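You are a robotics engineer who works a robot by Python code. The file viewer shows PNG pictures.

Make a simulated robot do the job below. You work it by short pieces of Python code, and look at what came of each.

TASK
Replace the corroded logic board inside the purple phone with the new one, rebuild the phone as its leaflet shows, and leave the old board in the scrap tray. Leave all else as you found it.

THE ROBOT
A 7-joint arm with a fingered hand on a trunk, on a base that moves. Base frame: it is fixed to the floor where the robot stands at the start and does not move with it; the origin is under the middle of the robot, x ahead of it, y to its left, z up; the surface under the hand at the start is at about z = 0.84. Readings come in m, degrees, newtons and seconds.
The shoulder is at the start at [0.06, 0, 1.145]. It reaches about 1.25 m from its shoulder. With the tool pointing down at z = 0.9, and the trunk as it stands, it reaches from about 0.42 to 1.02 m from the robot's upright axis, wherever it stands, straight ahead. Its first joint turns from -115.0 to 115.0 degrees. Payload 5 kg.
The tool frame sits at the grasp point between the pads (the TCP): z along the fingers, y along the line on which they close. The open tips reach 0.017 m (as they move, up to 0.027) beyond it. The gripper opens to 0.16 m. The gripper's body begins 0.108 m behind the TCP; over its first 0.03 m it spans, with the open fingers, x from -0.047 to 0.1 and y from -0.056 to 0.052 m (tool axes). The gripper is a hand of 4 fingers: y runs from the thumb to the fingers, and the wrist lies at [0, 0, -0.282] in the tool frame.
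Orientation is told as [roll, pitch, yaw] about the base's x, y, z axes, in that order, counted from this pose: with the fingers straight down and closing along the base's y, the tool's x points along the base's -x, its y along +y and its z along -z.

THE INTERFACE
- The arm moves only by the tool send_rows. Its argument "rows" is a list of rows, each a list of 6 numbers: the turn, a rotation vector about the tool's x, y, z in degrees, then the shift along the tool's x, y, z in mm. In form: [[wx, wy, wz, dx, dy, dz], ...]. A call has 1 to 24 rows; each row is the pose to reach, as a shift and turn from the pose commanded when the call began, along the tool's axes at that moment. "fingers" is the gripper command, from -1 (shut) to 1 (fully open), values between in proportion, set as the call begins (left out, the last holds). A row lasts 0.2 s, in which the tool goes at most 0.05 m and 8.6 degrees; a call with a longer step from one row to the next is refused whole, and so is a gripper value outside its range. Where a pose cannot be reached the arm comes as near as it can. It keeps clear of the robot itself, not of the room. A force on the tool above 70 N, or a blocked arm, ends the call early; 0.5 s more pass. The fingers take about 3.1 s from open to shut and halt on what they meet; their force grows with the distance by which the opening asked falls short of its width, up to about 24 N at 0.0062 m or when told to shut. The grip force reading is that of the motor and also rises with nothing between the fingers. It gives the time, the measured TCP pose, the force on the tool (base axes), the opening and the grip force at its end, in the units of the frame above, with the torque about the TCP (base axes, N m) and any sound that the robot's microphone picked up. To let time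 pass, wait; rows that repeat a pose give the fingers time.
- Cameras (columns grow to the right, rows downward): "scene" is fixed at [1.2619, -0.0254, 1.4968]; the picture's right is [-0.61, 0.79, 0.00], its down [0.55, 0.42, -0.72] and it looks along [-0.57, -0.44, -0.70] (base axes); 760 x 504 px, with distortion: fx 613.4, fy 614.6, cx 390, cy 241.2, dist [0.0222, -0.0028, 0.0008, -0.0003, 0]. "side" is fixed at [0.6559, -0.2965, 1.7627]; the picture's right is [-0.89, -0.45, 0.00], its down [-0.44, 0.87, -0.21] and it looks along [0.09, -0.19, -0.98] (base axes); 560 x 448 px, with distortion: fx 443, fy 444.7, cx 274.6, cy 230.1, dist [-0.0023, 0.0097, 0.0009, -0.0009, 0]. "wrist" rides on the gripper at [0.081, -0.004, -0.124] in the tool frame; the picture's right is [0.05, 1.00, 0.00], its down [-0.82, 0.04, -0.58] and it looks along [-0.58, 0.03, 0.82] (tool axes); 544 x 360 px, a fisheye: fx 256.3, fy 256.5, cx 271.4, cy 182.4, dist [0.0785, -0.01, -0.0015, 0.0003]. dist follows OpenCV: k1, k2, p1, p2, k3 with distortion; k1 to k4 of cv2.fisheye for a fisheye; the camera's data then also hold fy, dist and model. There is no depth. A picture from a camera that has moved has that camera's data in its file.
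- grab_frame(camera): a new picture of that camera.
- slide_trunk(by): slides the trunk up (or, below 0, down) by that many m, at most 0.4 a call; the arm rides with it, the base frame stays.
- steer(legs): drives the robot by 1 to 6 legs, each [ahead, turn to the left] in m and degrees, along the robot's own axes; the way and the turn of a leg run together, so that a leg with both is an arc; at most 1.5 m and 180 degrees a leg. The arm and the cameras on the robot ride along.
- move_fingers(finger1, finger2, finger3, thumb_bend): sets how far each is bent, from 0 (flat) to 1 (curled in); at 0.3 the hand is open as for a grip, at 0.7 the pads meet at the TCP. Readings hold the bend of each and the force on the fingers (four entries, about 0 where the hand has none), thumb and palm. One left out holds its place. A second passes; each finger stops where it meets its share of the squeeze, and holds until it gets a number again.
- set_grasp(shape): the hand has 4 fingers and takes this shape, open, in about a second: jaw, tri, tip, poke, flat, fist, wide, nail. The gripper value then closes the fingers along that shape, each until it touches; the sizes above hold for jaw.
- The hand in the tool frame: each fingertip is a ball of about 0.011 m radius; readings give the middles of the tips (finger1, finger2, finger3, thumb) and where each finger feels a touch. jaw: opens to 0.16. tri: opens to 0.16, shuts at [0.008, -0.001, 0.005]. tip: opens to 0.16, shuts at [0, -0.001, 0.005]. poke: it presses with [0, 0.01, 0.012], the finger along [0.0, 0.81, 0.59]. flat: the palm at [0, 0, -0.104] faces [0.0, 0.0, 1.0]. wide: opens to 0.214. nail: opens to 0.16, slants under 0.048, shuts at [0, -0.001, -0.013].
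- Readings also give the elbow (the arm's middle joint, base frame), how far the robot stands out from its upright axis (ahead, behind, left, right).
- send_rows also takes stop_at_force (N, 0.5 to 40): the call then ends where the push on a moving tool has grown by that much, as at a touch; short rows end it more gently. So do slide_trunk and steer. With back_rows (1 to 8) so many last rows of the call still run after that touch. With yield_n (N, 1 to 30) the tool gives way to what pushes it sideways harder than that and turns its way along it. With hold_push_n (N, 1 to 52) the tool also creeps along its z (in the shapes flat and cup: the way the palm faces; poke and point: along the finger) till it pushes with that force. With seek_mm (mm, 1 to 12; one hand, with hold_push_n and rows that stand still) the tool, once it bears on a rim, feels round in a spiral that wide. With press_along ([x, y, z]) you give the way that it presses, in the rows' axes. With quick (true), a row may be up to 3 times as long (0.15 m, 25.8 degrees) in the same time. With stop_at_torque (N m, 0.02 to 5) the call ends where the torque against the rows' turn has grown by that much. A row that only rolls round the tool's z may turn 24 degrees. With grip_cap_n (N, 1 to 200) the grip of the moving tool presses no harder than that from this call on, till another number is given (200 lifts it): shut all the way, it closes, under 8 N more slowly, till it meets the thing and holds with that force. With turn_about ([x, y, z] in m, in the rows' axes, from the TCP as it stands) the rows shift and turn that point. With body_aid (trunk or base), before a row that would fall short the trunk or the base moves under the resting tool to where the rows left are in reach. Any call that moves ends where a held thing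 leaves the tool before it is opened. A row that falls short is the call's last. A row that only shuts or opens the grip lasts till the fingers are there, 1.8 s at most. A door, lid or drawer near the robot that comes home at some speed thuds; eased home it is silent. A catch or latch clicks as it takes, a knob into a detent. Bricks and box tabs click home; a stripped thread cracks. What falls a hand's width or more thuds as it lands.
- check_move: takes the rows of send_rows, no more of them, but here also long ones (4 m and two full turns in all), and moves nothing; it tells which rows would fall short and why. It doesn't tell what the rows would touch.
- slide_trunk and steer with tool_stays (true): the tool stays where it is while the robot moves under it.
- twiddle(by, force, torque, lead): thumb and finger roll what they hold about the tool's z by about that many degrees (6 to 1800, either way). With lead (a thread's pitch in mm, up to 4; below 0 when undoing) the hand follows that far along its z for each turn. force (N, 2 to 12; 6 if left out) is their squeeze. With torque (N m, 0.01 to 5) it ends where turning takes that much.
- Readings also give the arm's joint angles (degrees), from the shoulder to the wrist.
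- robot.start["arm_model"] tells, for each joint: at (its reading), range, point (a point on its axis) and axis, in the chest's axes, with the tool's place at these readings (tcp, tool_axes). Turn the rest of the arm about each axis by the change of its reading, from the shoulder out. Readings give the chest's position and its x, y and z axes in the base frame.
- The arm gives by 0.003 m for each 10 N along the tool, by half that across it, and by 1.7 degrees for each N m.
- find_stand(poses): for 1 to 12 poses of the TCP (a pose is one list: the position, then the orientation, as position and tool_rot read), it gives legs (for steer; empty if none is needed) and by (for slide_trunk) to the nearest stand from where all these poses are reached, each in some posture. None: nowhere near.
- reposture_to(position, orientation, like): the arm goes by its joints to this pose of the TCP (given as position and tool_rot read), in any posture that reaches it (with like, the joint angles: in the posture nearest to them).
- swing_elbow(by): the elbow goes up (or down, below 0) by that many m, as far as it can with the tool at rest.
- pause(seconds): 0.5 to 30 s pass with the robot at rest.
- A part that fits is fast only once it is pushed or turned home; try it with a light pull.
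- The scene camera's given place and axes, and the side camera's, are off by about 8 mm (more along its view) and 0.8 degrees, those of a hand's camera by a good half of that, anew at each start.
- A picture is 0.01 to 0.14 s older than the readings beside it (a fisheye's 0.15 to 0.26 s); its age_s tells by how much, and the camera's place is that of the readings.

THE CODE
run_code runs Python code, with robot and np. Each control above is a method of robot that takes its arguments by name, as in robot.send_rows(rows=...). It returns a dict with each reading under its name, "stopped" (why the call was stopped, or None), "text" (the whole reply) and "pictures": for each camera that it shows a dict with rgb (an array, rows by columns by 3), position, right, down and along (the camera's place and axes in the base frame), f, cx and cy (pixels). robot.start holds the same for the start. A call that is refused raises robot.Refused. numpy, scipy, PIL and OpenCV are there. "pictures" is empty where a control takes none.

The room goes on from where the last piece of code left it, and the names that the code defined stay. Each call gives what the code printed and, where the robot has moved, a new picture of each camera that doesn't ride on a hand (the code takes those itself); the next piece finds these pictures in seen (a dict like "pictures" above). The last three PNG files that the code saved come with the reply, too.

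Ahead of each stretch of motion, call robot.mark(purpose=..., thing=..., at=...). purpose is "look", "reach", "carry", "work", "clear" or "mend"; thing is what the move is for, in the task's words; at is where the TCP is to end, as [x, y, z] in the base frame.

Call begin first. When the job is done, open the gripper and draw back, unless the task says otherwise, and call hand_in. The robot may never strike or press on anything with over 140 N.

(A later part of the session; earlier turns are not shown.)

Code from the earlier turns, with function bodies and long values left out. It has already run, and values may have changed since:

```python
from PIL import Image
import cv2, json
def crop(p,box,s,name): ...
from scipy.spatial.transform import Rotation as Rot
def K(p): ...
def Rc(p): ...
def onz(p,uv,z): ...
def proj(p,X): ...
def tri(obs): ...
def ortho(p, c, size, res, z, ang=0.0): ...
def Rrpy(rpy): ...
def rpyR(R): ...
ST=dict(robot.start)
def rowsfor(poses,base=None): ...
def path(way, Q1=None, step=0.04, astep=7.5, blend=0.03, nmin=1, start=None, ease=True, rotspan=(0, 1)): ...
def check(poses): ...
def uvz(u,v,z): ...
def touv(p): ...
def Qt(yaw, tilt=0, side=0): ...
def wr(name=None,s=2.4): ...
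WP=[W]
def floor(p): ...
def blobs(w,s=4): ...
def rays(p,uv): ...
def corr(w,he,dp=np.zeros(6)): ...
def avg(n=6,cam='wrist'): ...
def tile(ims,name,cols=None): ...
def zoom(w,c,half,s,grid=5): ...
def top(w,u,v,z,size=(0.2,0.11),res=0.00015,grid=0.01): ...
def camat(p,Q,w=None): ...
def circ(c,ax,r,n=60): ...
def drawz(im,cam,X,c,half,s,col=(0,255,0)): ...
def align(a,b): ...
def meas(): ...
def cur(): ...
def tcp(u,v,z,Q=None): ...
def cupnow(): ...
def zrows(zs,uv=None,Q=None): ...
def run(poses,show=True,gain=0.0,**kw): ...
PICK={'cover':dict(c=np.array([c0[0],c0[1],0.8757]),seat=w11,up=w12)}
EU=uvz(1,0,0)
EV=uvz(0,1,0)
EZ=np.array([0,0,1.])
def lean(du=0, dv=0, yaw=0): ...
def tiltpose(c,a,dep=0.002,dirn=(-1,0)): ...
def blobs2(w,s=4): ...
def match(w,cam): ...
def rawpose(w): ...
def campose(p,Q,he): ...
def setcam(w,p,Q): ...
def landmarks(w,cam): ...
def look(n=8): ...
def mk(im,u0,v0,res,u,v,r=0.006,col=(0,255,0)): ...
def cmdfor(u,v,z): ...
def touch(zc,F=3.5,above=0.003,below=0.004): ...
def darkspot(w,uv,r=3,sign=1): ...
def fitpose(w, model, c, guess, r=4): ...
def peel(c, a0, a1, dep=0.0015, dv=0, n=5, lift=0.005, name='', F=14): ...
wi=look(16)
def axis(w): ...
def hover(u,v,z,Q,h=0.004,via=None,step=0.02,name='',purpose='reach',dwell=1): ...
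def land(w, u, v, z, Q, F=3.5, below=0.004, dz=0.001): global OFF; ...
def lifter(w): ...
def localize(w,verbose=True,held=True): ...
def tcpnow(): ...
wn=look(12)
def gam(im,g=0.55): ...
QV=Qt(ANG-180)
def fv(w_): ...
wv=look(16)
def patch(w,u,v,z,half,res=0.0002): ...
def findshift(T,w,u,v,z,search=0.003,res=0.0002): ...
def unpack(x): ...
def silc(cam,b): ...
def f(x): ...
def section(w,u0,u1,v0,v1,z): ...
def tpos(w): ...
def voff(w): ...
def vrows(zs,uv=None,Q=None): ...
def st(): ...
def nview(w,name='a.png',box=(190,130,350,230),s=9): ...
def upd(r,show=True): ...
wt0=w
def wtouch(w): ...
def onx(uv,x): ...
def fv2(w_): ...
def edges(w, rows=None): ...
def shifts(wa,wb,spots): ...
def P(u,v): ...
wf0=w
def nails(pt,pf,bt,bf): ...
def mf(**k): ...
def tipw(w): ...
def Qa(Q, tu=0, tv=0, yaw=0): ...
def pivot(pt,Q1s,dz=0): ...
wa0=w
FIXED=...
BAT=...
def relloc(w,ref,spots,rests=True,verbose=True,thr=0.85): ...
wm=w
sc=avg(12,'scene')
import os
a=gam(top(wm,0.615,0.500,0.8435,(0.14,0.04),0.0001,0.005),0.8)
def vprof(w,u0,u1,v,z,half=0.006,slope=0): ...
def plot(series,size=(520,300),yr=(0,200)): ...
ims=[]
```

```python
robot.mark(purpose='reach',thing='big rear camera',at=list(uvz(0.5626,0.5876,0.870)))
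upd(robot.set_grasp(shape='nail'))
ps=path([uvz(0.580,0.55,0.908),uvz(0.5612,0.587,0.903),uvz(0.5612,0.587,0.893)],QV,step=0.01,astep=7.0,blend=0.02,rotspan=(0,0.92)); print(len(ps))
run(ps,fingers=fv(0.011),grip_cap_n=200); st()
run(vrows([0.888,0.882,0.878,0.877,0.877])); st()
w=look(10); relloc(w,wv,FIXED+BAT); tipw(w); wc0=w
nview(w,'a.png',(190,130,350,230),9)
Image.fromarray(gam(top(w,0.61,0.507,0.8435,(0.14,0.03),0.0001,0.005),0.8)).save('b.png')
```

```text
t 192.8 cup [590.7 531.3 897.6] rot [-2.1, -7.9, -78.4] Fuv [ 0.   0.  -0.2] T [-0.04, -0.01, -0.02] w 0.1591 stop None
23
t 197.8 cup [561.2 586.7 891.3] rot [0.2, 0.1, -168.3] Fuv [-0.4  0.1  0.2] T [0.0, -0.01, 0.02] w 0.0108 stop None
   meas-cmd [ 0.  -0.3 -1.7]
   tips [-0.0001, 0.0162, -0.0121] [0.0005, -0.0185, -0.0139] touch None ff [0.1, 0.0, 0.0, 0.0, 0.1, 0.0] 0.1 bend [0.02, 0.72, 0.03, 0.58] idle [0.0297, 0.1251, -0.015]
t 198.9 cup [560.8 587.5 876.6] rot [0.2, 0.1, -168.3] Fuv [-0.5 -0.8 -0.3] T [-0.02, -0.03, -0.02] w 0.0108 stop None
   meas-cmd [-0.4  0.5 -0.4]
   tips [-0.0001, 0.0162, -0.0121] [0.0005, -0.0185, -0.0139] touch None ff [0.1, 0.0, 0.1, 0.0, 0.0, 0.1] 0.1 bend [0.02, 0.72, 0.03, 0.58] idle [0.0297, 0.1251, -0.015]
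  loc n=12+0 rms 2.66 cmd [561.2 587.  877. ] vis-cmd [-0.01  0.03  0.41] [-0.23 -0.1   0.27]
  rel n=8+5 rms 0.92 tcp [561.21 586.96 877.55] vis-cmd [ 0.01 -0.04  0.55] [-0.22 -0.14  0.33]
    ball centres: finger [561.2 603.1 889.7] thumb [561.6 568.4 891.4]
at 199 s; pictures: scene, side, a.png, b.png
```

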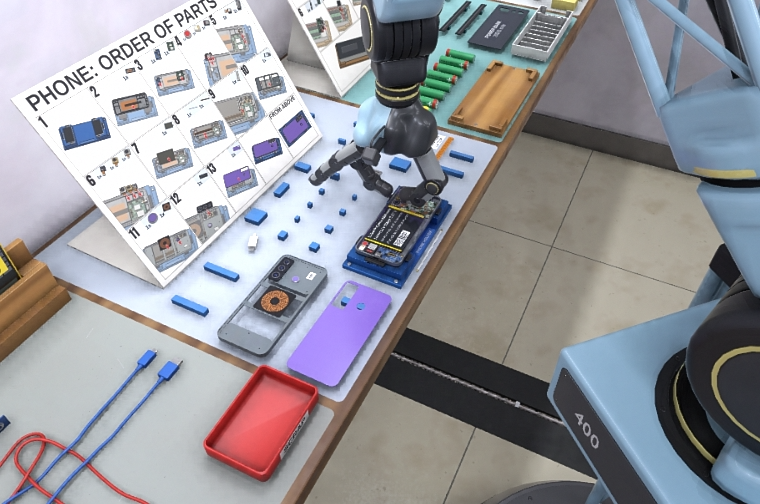

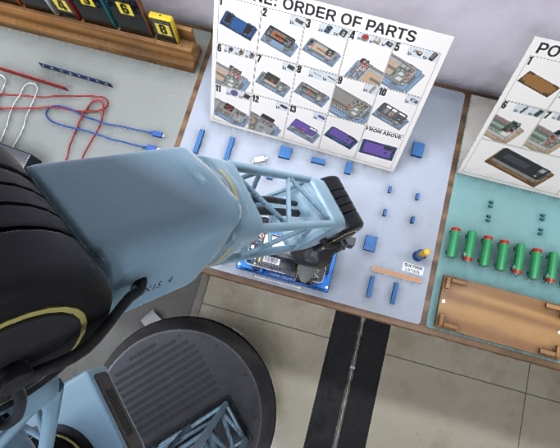

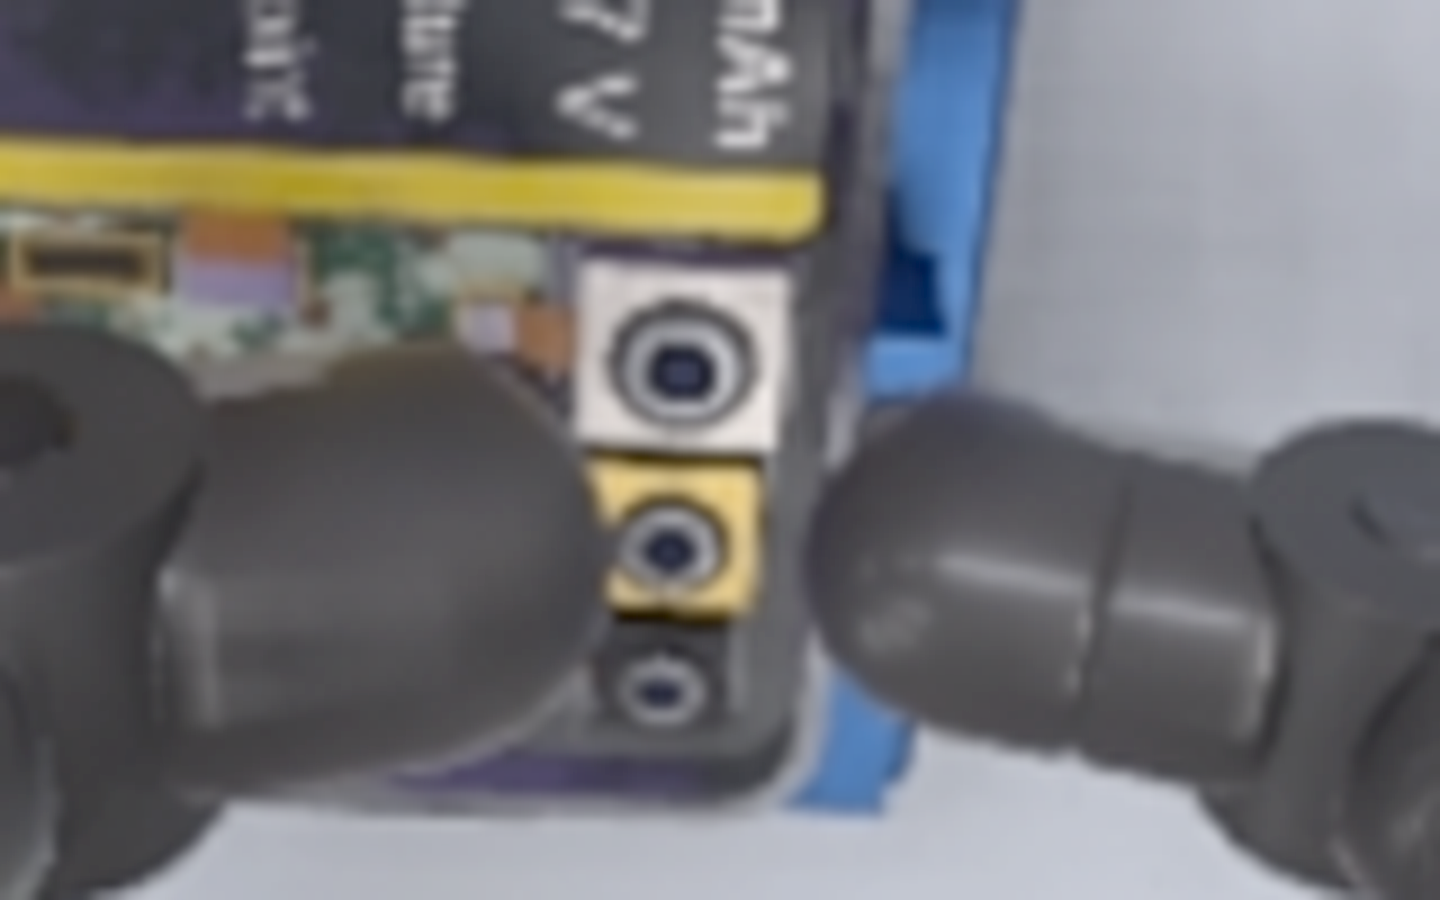

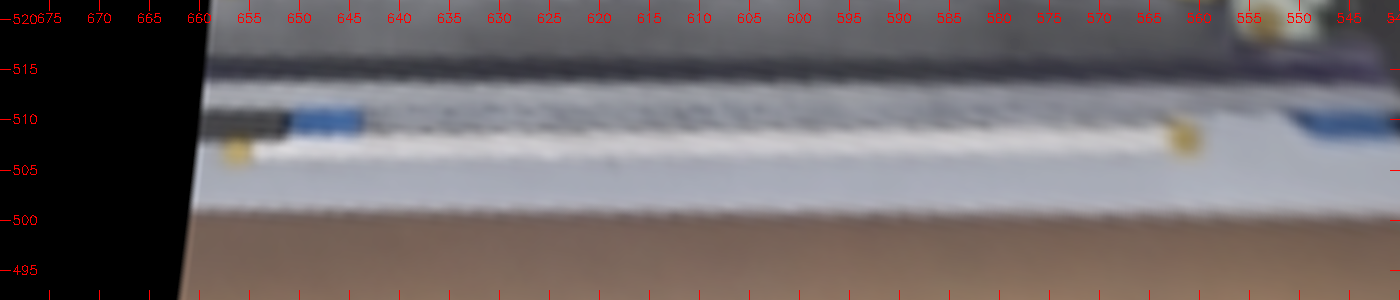

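```python
r=run(vrows(np.arange(0.876,0.8655,-0.0008),(0.5623,0.587),QV),stop_at_force=3); st()
w=look(6); relloc(w,wc0,FIXED+BAT); tipw(w)
nview(w,'a.png',(190,130,350,230),6)
p,Q=cur(); r=run([(p,Q)]*6,fingers=-1,grip_cap_n=8,hold_push_n=3); st()
w=look(8); relloc(w,wc0,FIXED+BAT); tipw(w)
nview(w,'b.png',(190,130,350,230),6)
```

```text
t 202.1 cup [561.7 586.8 868.7] rot [0.2, 0.1, -168.3] Fuv [-0.   0.5  2.3] T [-0.02, 0.02, -0.03] w 0.0113 stop stopped in row 13: the force on the tool changed by as much as was asked; the commanded pose now lies on the row's line, as far along as the tool got
   >> stopped in row 13: the force on the tool changed by as much as was asked; the commanded pose now lies on the row's line, as far along as the tool got
   tips [-0.0001, 0.0162, -0.0121] [0.0005, -0.0185, -0.0139] touch [None, [-0.0013, 0.009, -0.0024], None, None] ff [0.1, 1.5, 0.0, 0.1, 0.1, 0.0] 0.1 bend [0.02, 0.72, 0.03, 0.58] idle [0.0297, 0.1251, -0.015]
  loc n=9+0 rms 1.27 cmd [562.3 587.  868.7] vis-cmd [ 0.26  0.17 -0.51] [-0.29 -0.1   0.27]
  rel n=9+10 rms 2.29 tcp [562.56 587.04 868.29] vis-cmd [ 0.26  0.04 -0.41] [-0.34 -0.12  0.36]
    ball centres: finger [562.5 603.2 880.5] thumb [562.9 568.5 882.1]
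    contact [561.3 596.  870.7]
t 203.7 cup [562.9 584.8 868.2] rot [0.2, 0.2, -168.3] Fuv [-0.8 -2.7  1.3] T [-0.01, -0.01, -0.04] w 0.0 stop stopped in row 4: the held thing left the tool; the commanded pose is now the measured one
   >> mean force: [-0.43, 0.63, 1.93]
   >> heard: pop
   >> stopped in row 4: the held thing left the tool; the commanded pose is now the measured one
   tips [0.0001, 0.0063, -0.0144] [-0.0002, -0.0128, -0.0149] touch None ff [0.0, 0.1, 0.0, 0.0, 0.1, 0.0] 7.9 bend [0.16, 0.76, 0.16, 0.87] idle [0.0296, 0.1087, -0.0035]
  loc n=9+0 rms 1.22 cmd [562.9 584.8 868.2] vis-cmd [-0.3   0.07 -0.34] [-0.17  0.14  0.04]
  rel n=9+9 rms 1.35 tcp [562.6  584.87 868.08] vis-cmd [-0.31  0.09 -0.12] [-0.08  0.1   0.1 ]
    ball centres: finger [562.7 591.1 882.5] thumb [562.3 572.  882.9]
at 204 s; pictures: scene, side, a.png, b.png
```

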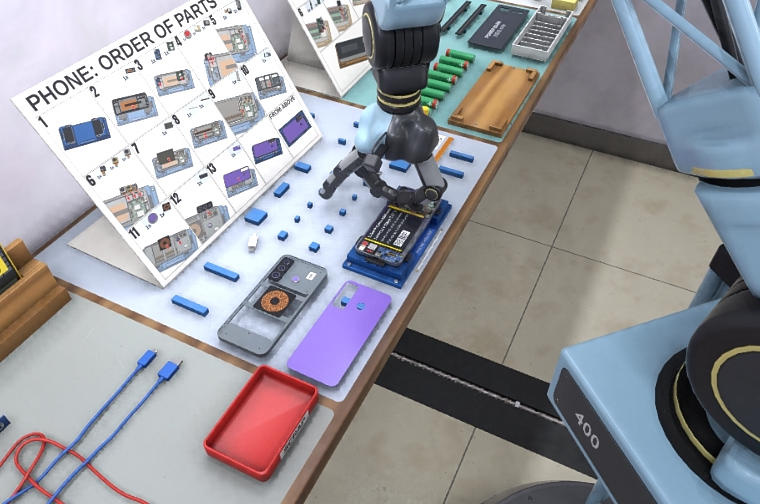

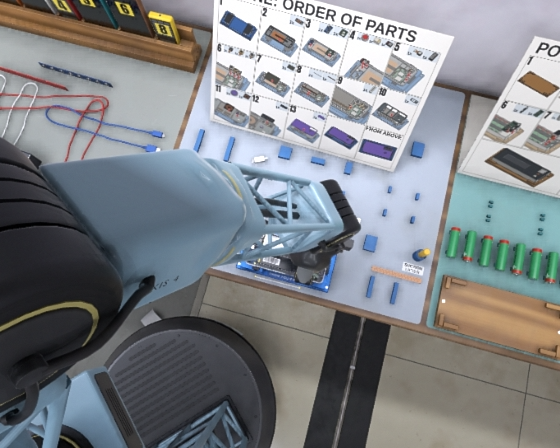

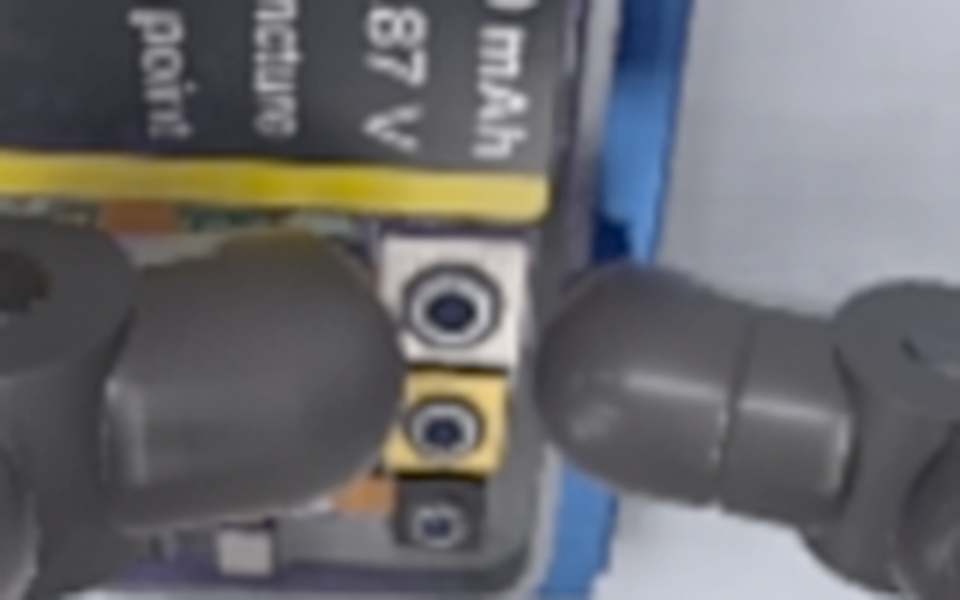

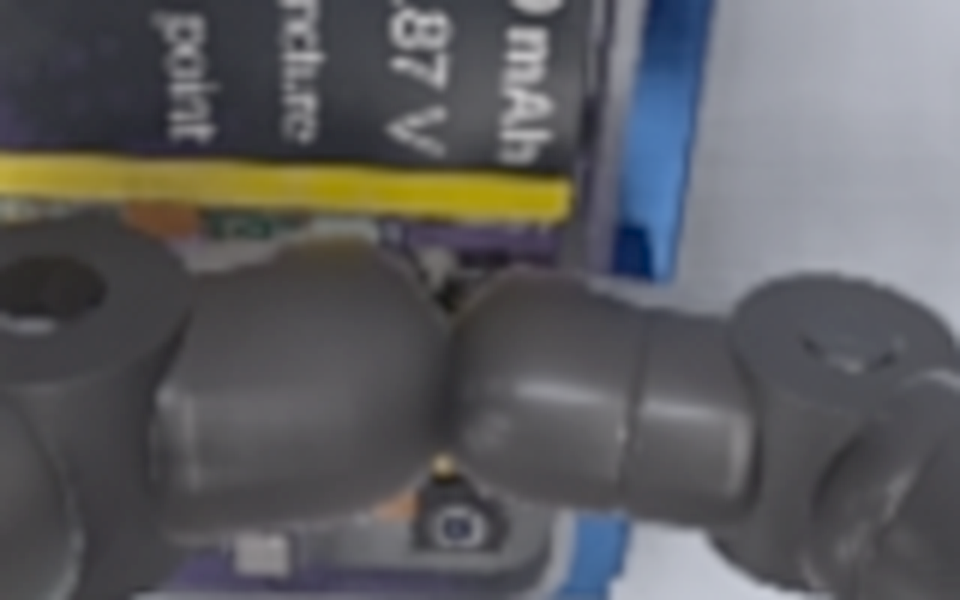

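```python
Image.fromarray(gam(w['rgb'].astype(np.uint8),0.7)).resize((1360,900),Image.LANCZOS).save('a.png')
nview(w,'b.png',(235,150,295,230),14)
sc=avg(10,'scene'); crop(sc,(320,140,480,300),7,'c.png')
print(ST['text'])
```

```text
clock: 203.7
position: [0.6678, -0.4614, 0.8682]
tool_rot: [0.2, 0.2, -168.3]
force: [-1.3, 2.5, 1.3]
mean force: [-0.43, 0.63, 1.93]
ft_torque: [-0.01, -0.01, -0.04]
width: 0.0
finger_force: 7.9
shape: nail
bend: [0.16, 0.76, 0.16, 0.87]
finger forces: [0.0, 0.1, 0.0, 0.0, 0.1, 0.0]
fingertips: [[0.0296, 0.1087, -0.0035], [0.0001, 0.0063, -0.0144], [-0.0297, 0.1092, -0.0028], [-0.0002, -0.0128, -0.0149]]
joint angles: [65.3, 33.6, -15.5, 120.2, 18.4, 28.2, -49.1]
elbow: [0.812, -0.2477, 1.5371]
joints allow a turn about the tool's z of: [260.0, -170.0]
trunk travel left (down, up): [-0.499, 0.491]
robot x, y, heading: [0.8174, 0.0931, -32.6]
stands out: [0.31, 0.31, 0.35, 0.662]
chest position: [0.8131, 0.0887, 1.1451]
chest axes: [[0.8418, -0.5398, 0.0004], [0.5398, 0.8418, 0.0033], [-0.0021, -0.0026, 1.0]]
heard: pop
stops so far: 1
stopped in row 4: the held thing left the tool; the commanded pose is now the measured one
at 204 s; pictures: a.png, b.png, c.png
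```

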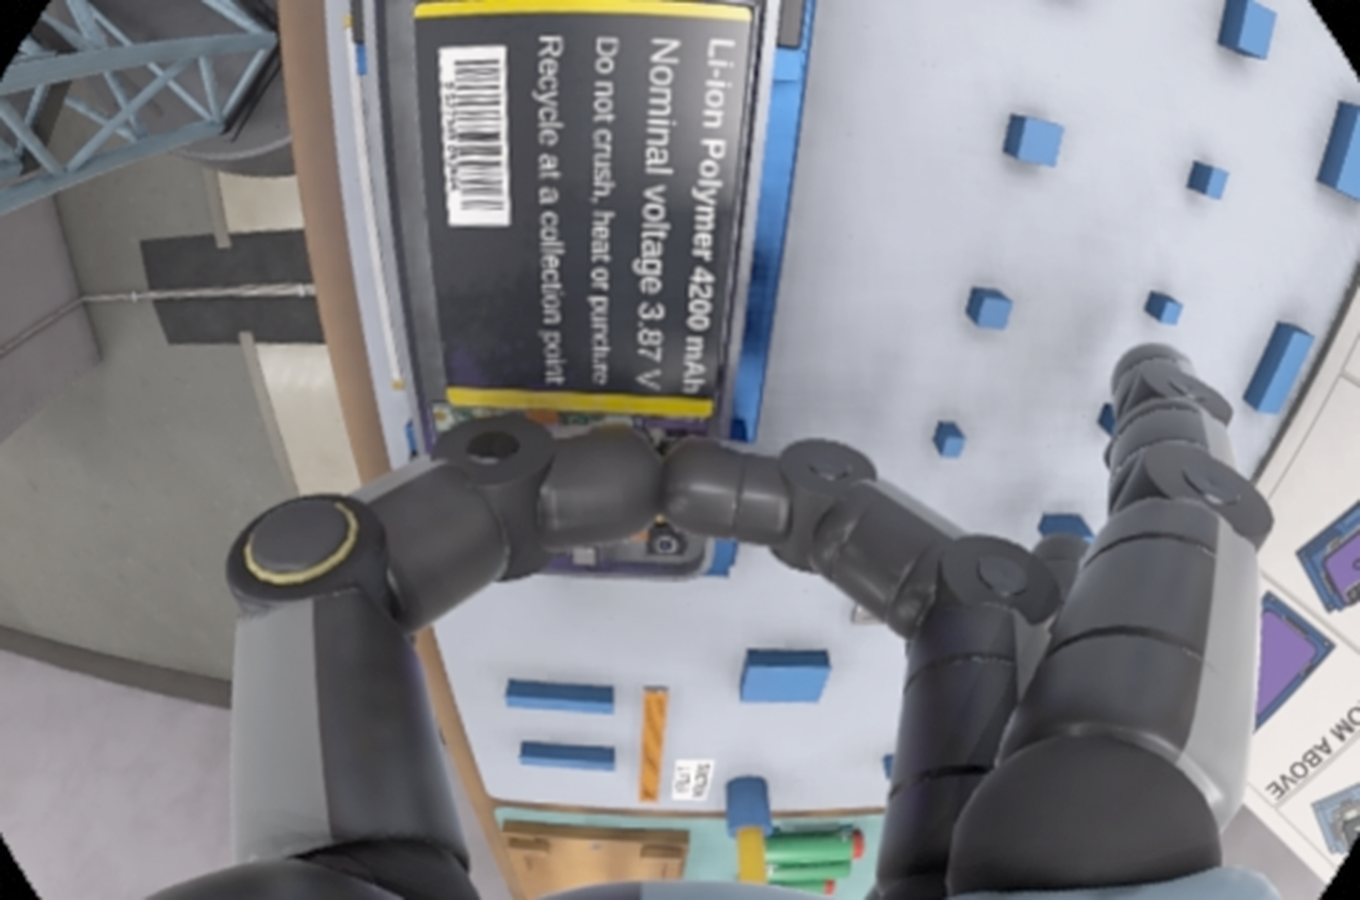

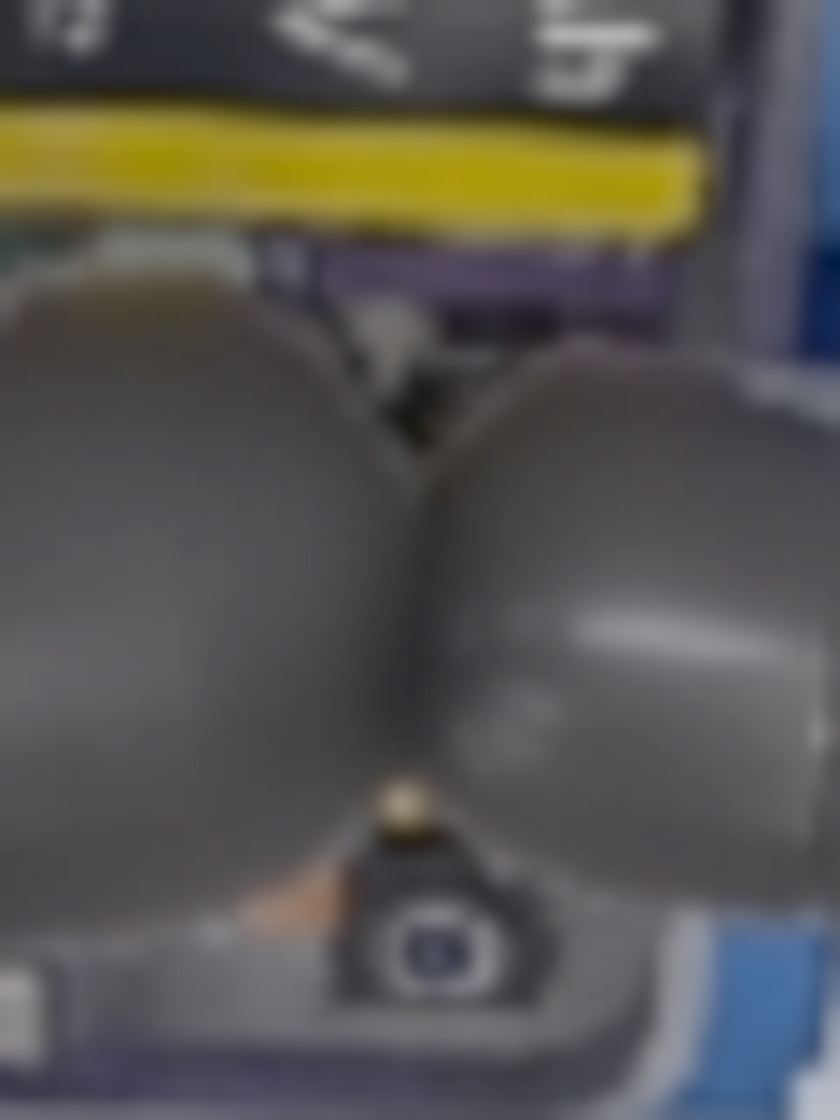

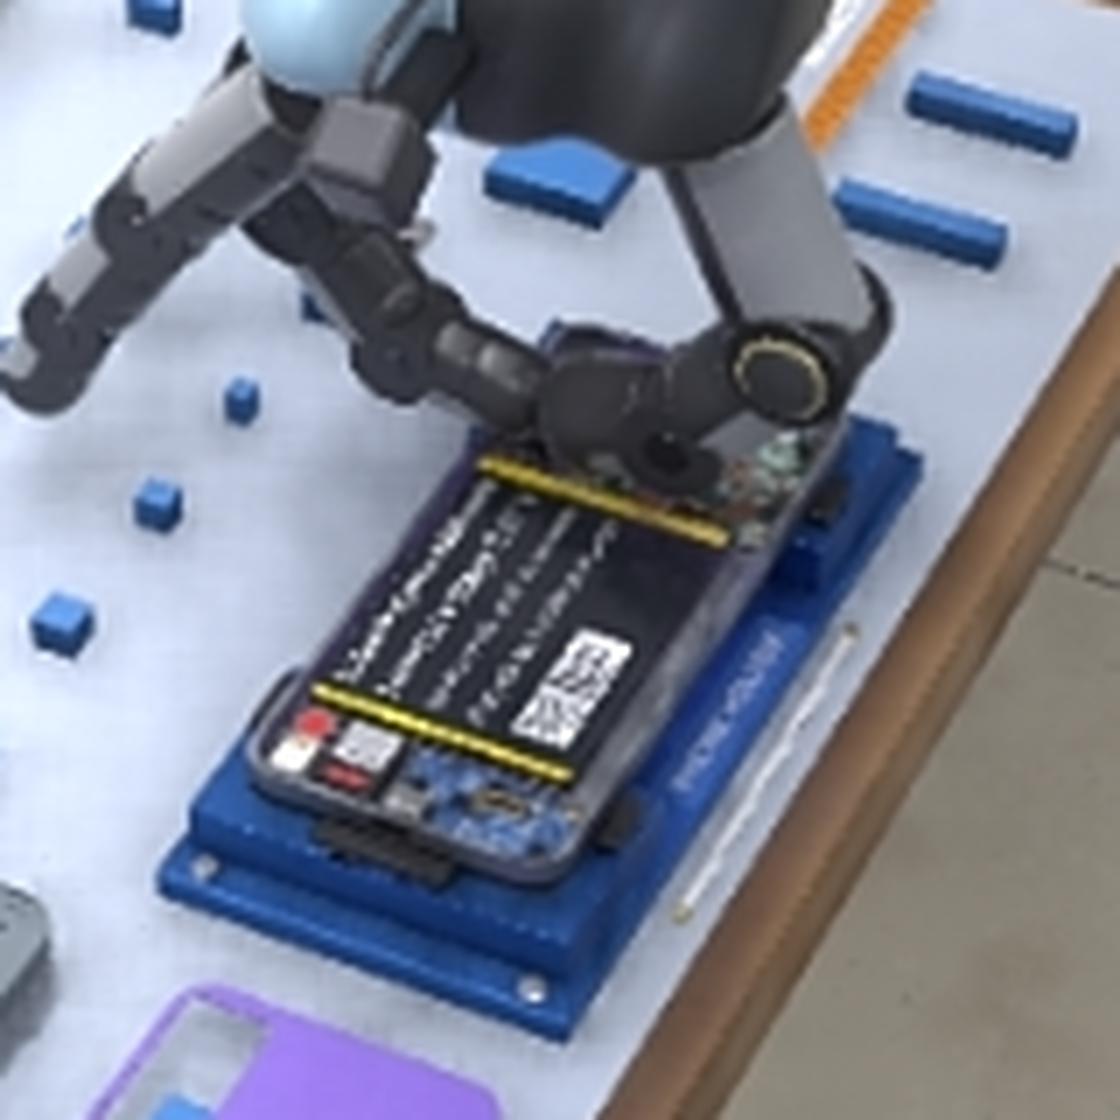

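```python
c=tcpnow(); robot.mark(purpose='mend',thing='big rear camera',at=list(uvz(c[0],c[1],0.89)))
r=run(vrows([0.869,0.871,0.874,0.878,0.883,0.888,0.888])); st()
w=look(10); relloc(w,wc0,FIXED+BAT); tipw(w)
nview(w,'a.png',(190,110,350,230),9)
Image.fromarray(gam(w['rgb'].astype(np.uint8),0.7)).resize((1088,720),Image.LANCZOS).save('b.png')
```

```text
t 205.5 cup [562.7 586.4 887.3] rot [0.2, 0.1, -168.3] Fuv [-0.6 -1.1  0.1] T [0.02, -0.04, 0.0] w 0.0 stop None
   >> heard: snap
   meas-cmd [-0.2  1.6 -0.7]
   tips [0.0001, 0.0063, -0.0144] [-0.0004, -0.0119, -0.0142] touch None ff [0.1, 0.1, 0.1, 0.0, 0.0, 0.0] 8.2 bend [0.27, 0.76, 0.27, 0.86] idle [0.0299, 0.0943, 0.0049]
  loc n=9+0 rms 1.41 cmd [562.9 584.8 888. ] vis-cmd [-0.45  0.85 -0.72] [-0.25  0.11  0.04]
  rel n=9+12 rms 3.22 tcp [562.47 585.74 887.42] vis-cmd [-0.45  0.96 -0.58] [-0.12  0.07  0.08]
    ball centres: finger [562.6 592.  901.9] thumb [562.  573.8 901.6]
at 206 s; pictures: scene, side, a.png, b.png
```

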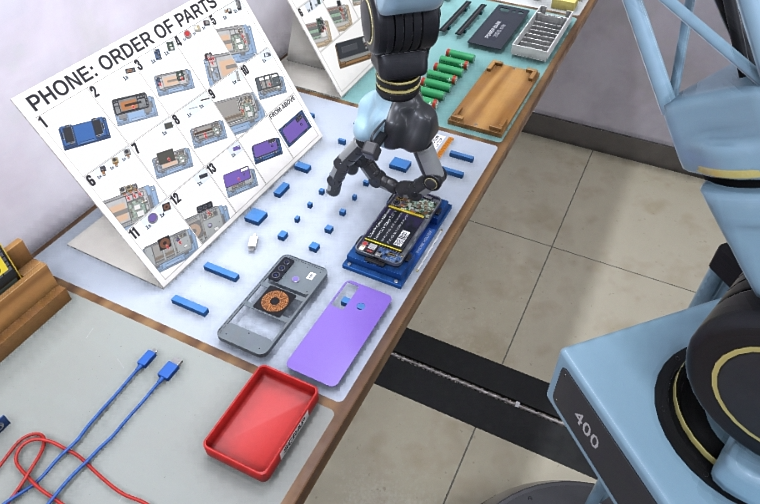

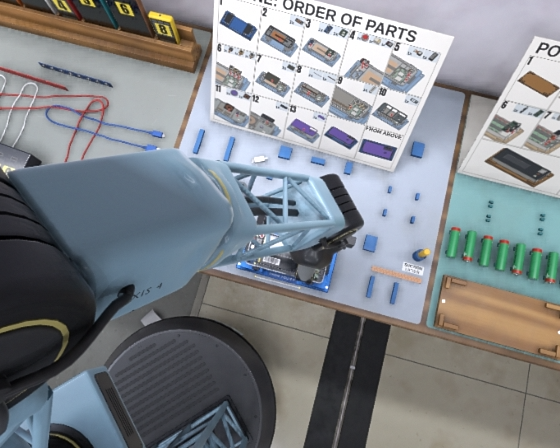

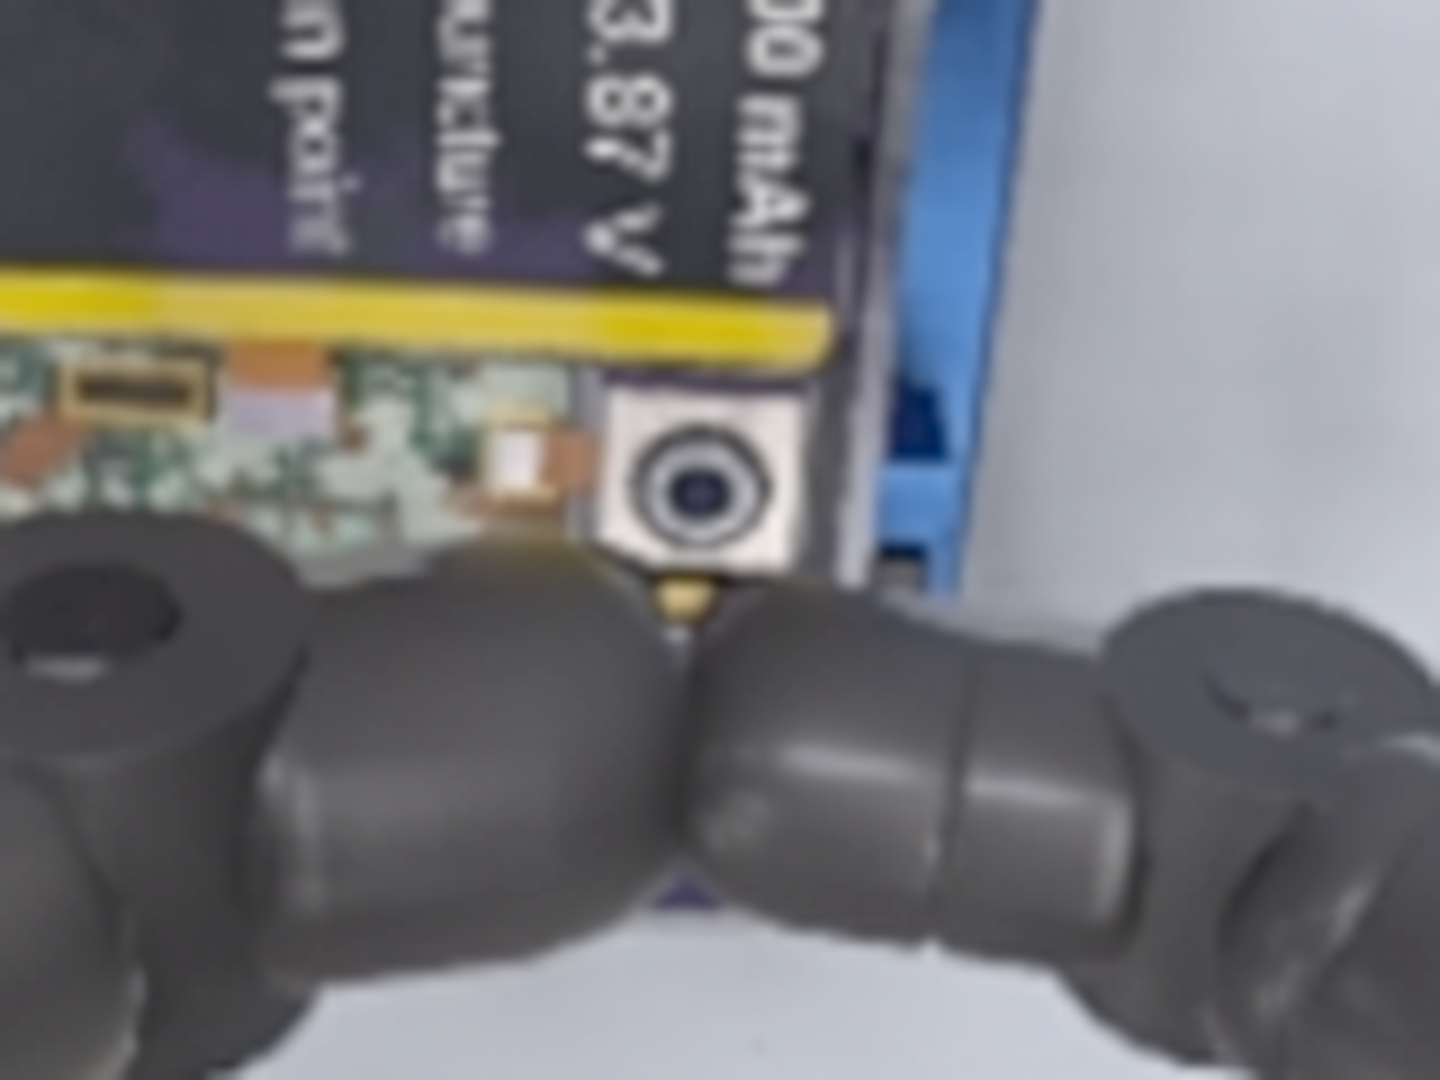

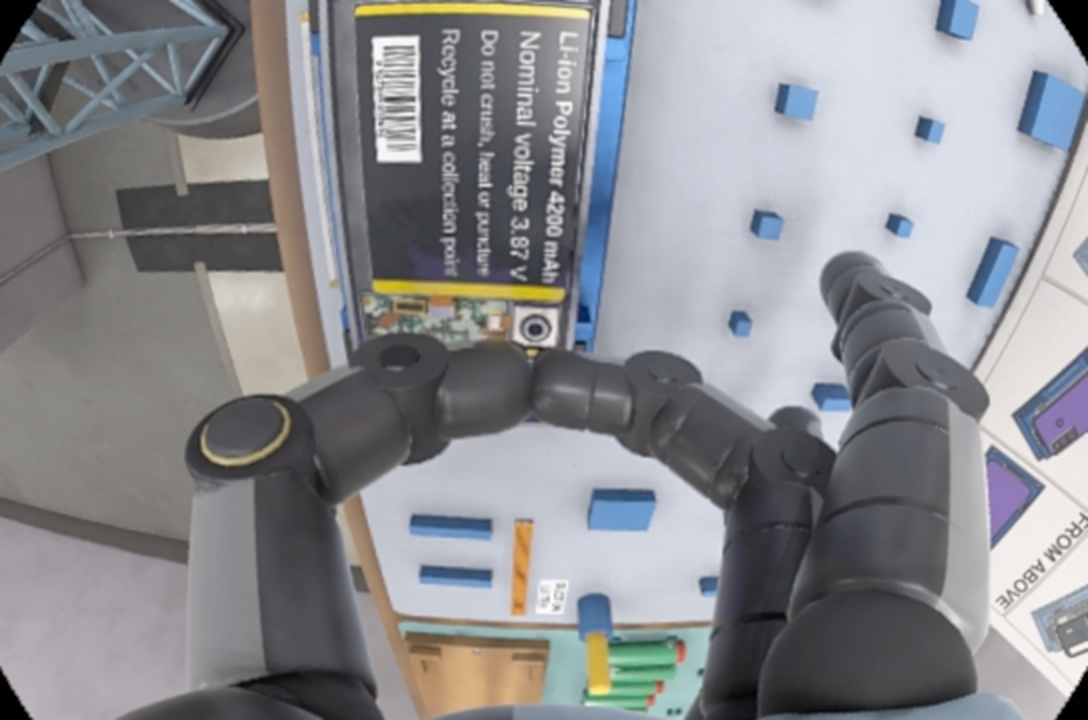

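```python
ims=[]
for i in (55,56,57,58):
    im=gam(WP[i]['rgb'].astype(np.uint8),0.7).copy(); cv2.putText(im,str(i),(10,30),0,1,(255,0,0)); ims.append(im)
Image.fromarray(np.vstack([np.hstack(ims[:2]),np.hstack(ims[2:])])).save('a.png')
```

```text
at 206 s; pictures: a.png
```

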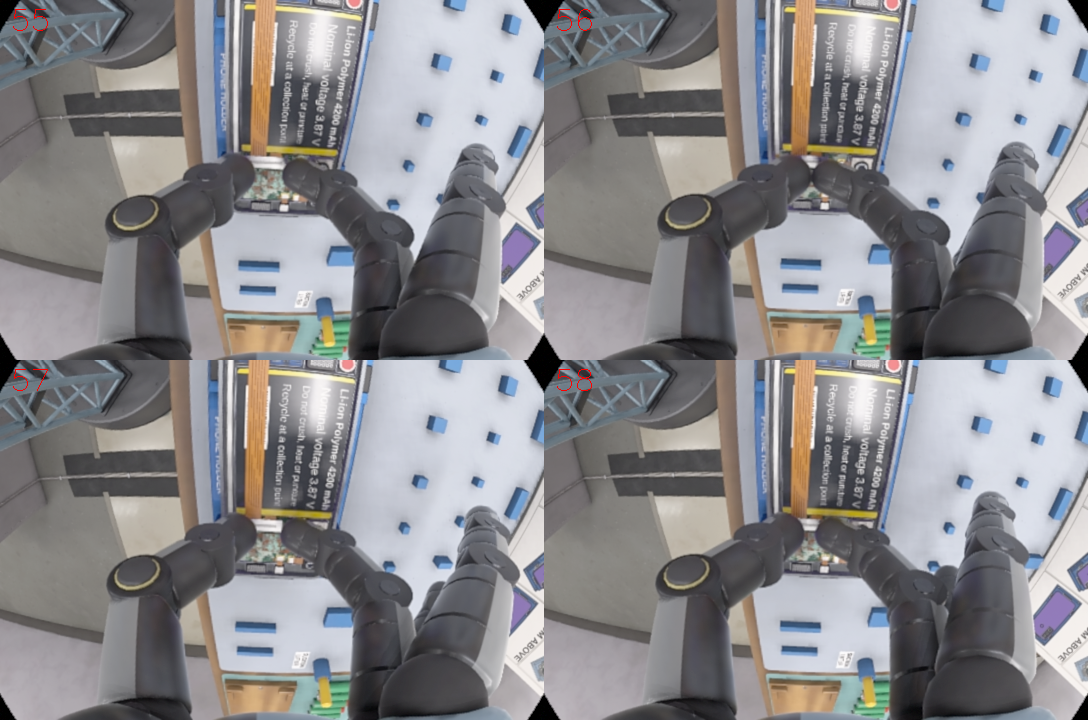

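```python
print('edges',onx((257.2,188),0)*1000,onx((279.8,192),0)*1000)
QR=Qt(11.45)
def Qb(yaw=11.45,pitch=0,tv=0):
    return Qa(Qa(Qt(yaw),0,tv),pitch,0)
def turnpath(p1,Q1,dyaw,way=None,n=None,astep=8.0):
    # long turn about the vertical by dyaw, with the tilt blended in
    p0,Q0=cur(); n=n or int(np.ceil(abs(dyaw)*1.12/astep)); Qe=Rot.from_rotvec(np.radians(-dyaw)*EZ).as_matrix()@Q1; rv=Rot.from_matrix(Qe@Q0.T).as_rotvec()
    pts=[q[0] for q in path((way or [])+[p1],Q0,step=1,nmin=n,blend=0.03)]
    t=np.arange(1,n+1)/n; f=t-0.12*np.sin(2*np.pi*t)/(2*np.pi)
    return [(pts[i],Rot.from_rotvec(np.radians(dyaw*f[i])*EZ).as_matrix()@Rot.from_rotvec(rv*f[i]).as_matrix()@Q0) for i in range(n)]
Q1=Qb(11.45,0,6); p1=uvz(0.5626,0.584,0.885)
for dy in (179.75,-180.25):
    ps=turnpath(p1,Q1,dy,n=12); r=robot.check_move(rows=rowsfor(ps)); print(dy,r['text'][:600])
```

```text
edges [  0.      -5.8006 -11.1521] [  0.       6.758  -13.8586]
179.75 would fall short: row 12 (row 12: the arm would meet the robot's body; short by 0.0 m and 6.0 degrees; another posture of the arm reaches the last pose; with body_aid the robot looks for a place from which the rows are in reach)
fingertips at the last pose, as now bent (base frame): [[0.619, -0.376, 0.87], [0.666, -0.454, 0.898], [0.678, -0.364, 0.87], [0.669, -0.472, 0.9]]
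-180.25 would fall short: row 12 (row 12: the arm would meet the robot's body; short by 0.0 m and 7.0 degrees; another posture of the arm reaches the last pose; with body_aid the robot looks for a place from which the rows are in reach)
fingertips at the last pose, as now bent (base frame): [[0.619, -0.376, 0.87], [0.666, -0.454, 0.898], [0.678, -0.364, 0.87], [0.669, -0.472, 0.9]]
at 206 s; pictures: scene, side
```

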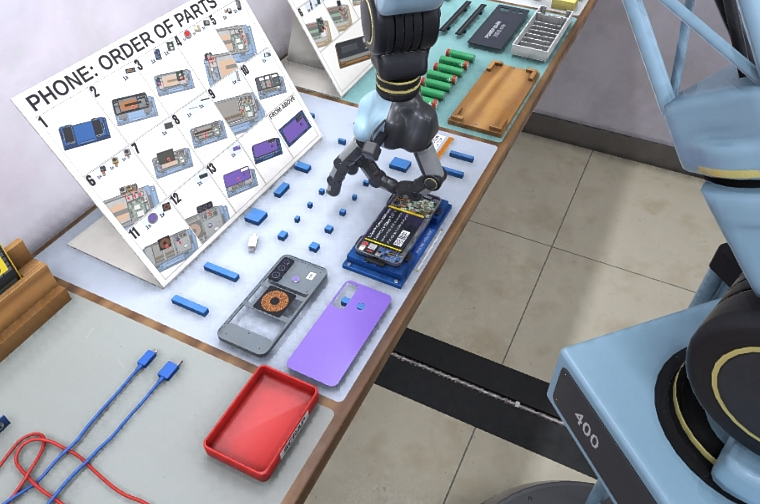

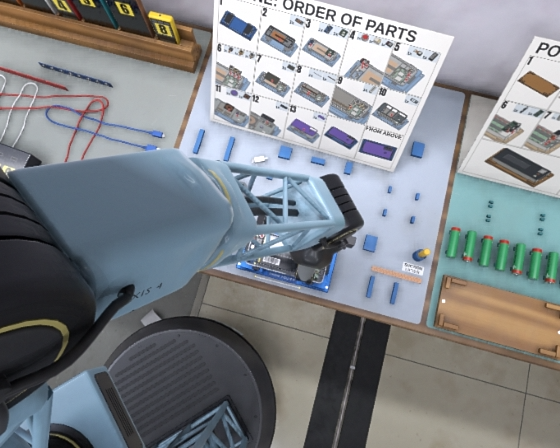

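```python
def chk(ps,label=''):
    r=robot.check_move(rows=rowsfor(ps)); t=r['text'].split('\n')[0]; print(label,t[:230]); return r
for tv,pitch in ((0,0),(3,0),(6,0),(6,10),(6,-10),(0,15),(0,-15)):
    for dy in (179.75,-180.25):
        chk(turnpath(p1,Qb(11.45,pitch,tv),dy,n=24),'tv %d pitch %d dy %d'%(tv,pitch,dy))
for dy in (-150,-165,-175,-190,-210,-240):
    chk(turnpath(p1,Qa(Qt(-168.3+dy),0,6),dy,n=24),'dy %d'%dy)
print(robot.start['arm_model'])
```

```text
tv 0 pitch 0 dy 179 would fall short: row 24 (row 24: the arm would meet the robot's body; short by 0.0 m and 6.0 degrees; another posture of the arm reaches the last pose; with body_aid the robot looks for a place from which the rows are in reach)
tv 0 pitch 0 dy -180 would fall short: row 24 (row 24: the arm would meet the robot's body; short by 0.0 m and 6.0 degrees; another posture of the arm reaches the last pose; with body_aid the robot looks for a place from which the rows are in reach)
tv 3 pitch 0 dy 179 would fall short: row 24 (row 24: the arm would meet the robot's body; short by 0.0 m and 6.0 degrees; another posture of the arm reaches the last pose; with body_aid the robot looks for a place from which the rows are in reach)
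tv 3 pitch 0 dy -180 would fall short: row 24 (row 24: the arm would meet the robot's body; short by 0.0 m and 7.0 degrees; another posture of the arm reaches the last pose; with body_aid the robot looks for a place from which the rows are in reach)
tv 6 pitch 0 dy 179 would fall short: row 24 (row 24: the arm would meet the robot's body; short by 0.0 m and 6.0 degrees; another posture of the arm reaches the last pose; with body_aid the robot looks for a place from which the rows are in reach)
tv 6 pitch 0 dy -180 would fall short: row 24 (row 24: the arm would meet the robot's body; short by 0.0 m and 7.0 degrees; another posture of the arm reaches the last pose; with body_aid the robot looks for a place from which the rows are in reach)
tv 6 pitch 10 dy 179 would fall short: row 20, 21, 22, 23, 24 (row 20: the arm would meet the robot's body; short by 0.0 m and 4.0 degrees; another posture of the arm reaches the last pose; with body_aid the robot looks for a place from which the rows
tv 6 pitch 10 dy -180 would fall short: row 24 (row 24: the arm would meet the robot's body; short by 0.0 m and 33.0 degrees; another posture of the arm reaches the last pose; with body_aid the robot looks for a place from which the rows are in reach)
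tv 6 pitch -10 dy 179 every row is in reach
tv 6 pitch -10 dy -180 every row is in reach
tv 0 pitch 15 dy 179 would fall short: row 19, 20, 21, 22, 23, 24 (row 19: the arm would meet the robot's body; short by 0.0 m and 4.0 degrees; another posture of the arm reaches the last pose; with body_aid the robot looks for a place from which the 
tv 0 pitch 15 dy -180 would fall short: row 24 (row 24: the arm would meet the robot's body; short by 0.0 m and 41.0 degrees; another posture of the arm reaches the last pose; with body_aid the robot looks for a place from which the rows are in reach)
tv 0 pitch -15 dy 179 every row is in reach
tv 0 pitch -15 dy -180 every row is in reach
dy -150 every row is in reach
dy -165 every row is in reach
dy -175 every row is in reach
dy -190 would fall short: row 23 (row 23: the arm would meet the robot's body; short by 0.0 m and 7.0 degrees; another posture of the arm reaches the last pose; with body_aid the robot looks for a place from which the rows are in reach)
dy -210 would fall short: row 21 (row 21: the arm would meet the robot's body; short by 0.0 m and 7.0 degrees; another posture of the arm reaches the last pose; with body_aid the robot looks for a place from which the rows are in reach)
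dy -240 would fall short: row 18, 19 (row 18: the arm would meet the robot's body; short by 0.0 m and 12.0 degrees; another posture of the arm reaches the last pose; with body_aid the robot looks for a place from which the rows are in rea
{'at': [70.59, 23.19, 29.25, 112.15, -16.13, 47.96, -122.48], 'range': [[-112.0, 112.0], [-18.0, 155.0], [-147.0, 147.0], [2.0, 147.0], [-164.0, 164.0], [-115.0, 115.0], [-172.0, 172.0]], 'point': [[0.0665, 0.0185, -0.1041], [0.0671, 0.0203, -0.0041], [0.0876, -0.0328, 0.1344], [0.1666, -0.1828, 0.443], [0.2754, -0.269, 0.377], [0.4697, -0.4012, 0.1699], [0.4691, -0.4036, 0.0999]], 'axis': [[-0.0062, -0.0178, -0.9998], [0.9431, 0.3322, -0.0118], [0.1366, -0.3549, 0.9249], [0.6748, 0.7169, 0.1755], [0.6203, -0.422, -0.6612], [0.5371, 0.8428, -0.034], [-0.0091, -0.0345, -0.9994]], 'slides': [False, False, False, False, False, False, False], 'tcp': [0.4671, -0.411, -0.1117], 'tool_axes': [[-1.0, 0.0004, 0.0091], [0.0001, 0.9994, -0.0345], [-0.0091, -0.0345, -0.9994]]}
at 206 s; pictures: scene, side
```

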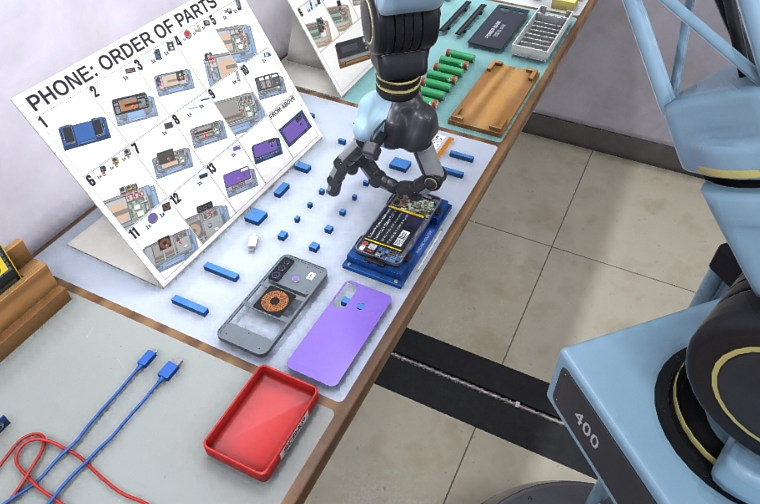

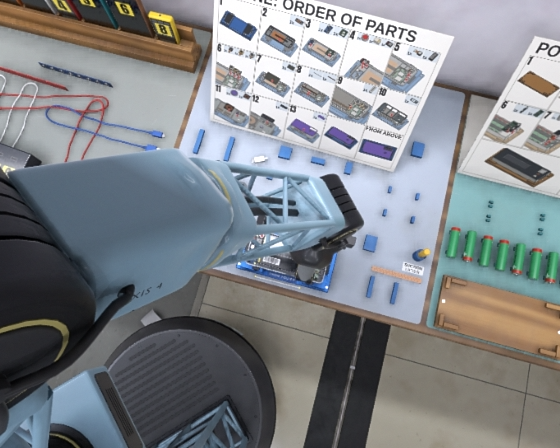

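```python
for pitch in (-2,-4,-6):
  for dy in (179.75,-180.25):
    Q1=Qb(11.45,pitch,5); ps=turnpath(p1,Q1,dy,n=14)
    ps+=[(uvz(*q),Q1) for q in ((0.5626,0.584,0.868),(0.535,0.584,0.868),(0.53,0.563,0.868),(0.53,0.563,0.89),(0.486,0.52,0.89),(0.486,0.52,0.845),(0.442,0.52,0.845),(0.397,0.52,0.845),(0.345,0.52,0.845))]
    chk(ps,'pitch %d dy %d'%(pitch,dy))
```

```text
pitch -2 dy 179 would fall short: row 16, 17, 18, 19, 20, 21, 22, 23 (row 16: the arm would meet the robot's body; short by 0.025 m and 0.0 degrees; another posture of the arm reaches the last pose; with body_aid the robot looks for a place from 
pitch -2 dy -180 would fall short: row 16, 17, 18, 19, 20, 21, 22, 23 (row 16: the arm would meet the robot's body; short by 0.024 m and 0.0 degrees; another posture of the arm reaches the last pose; with body_aid the robot looks for a place from 
pitch -4 dy 179 would fall short: row 17, 18, 19, 20, 21, 22, 23 (row 17: the arm would meet the robot's body; short by 0.02 m and 0.0 degrees; another posture of the arm reaches the last pose; with body_aid the robot looks for a place from which
pitch -4 dy -180 would fall short: row 17, 18, 19, 20, 21, 22, 23 (row 17: the arm would meet the robot's body; short by 0.021 m and 0.0 degrees; another posture of the arm reaches the last pose; with body_aid the robot looks for a place from whic
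pitch -6 dy 179 every row is in reach
pitch -6 dy -180 every row is in reach
at 206 s; pictures: scene, side
```

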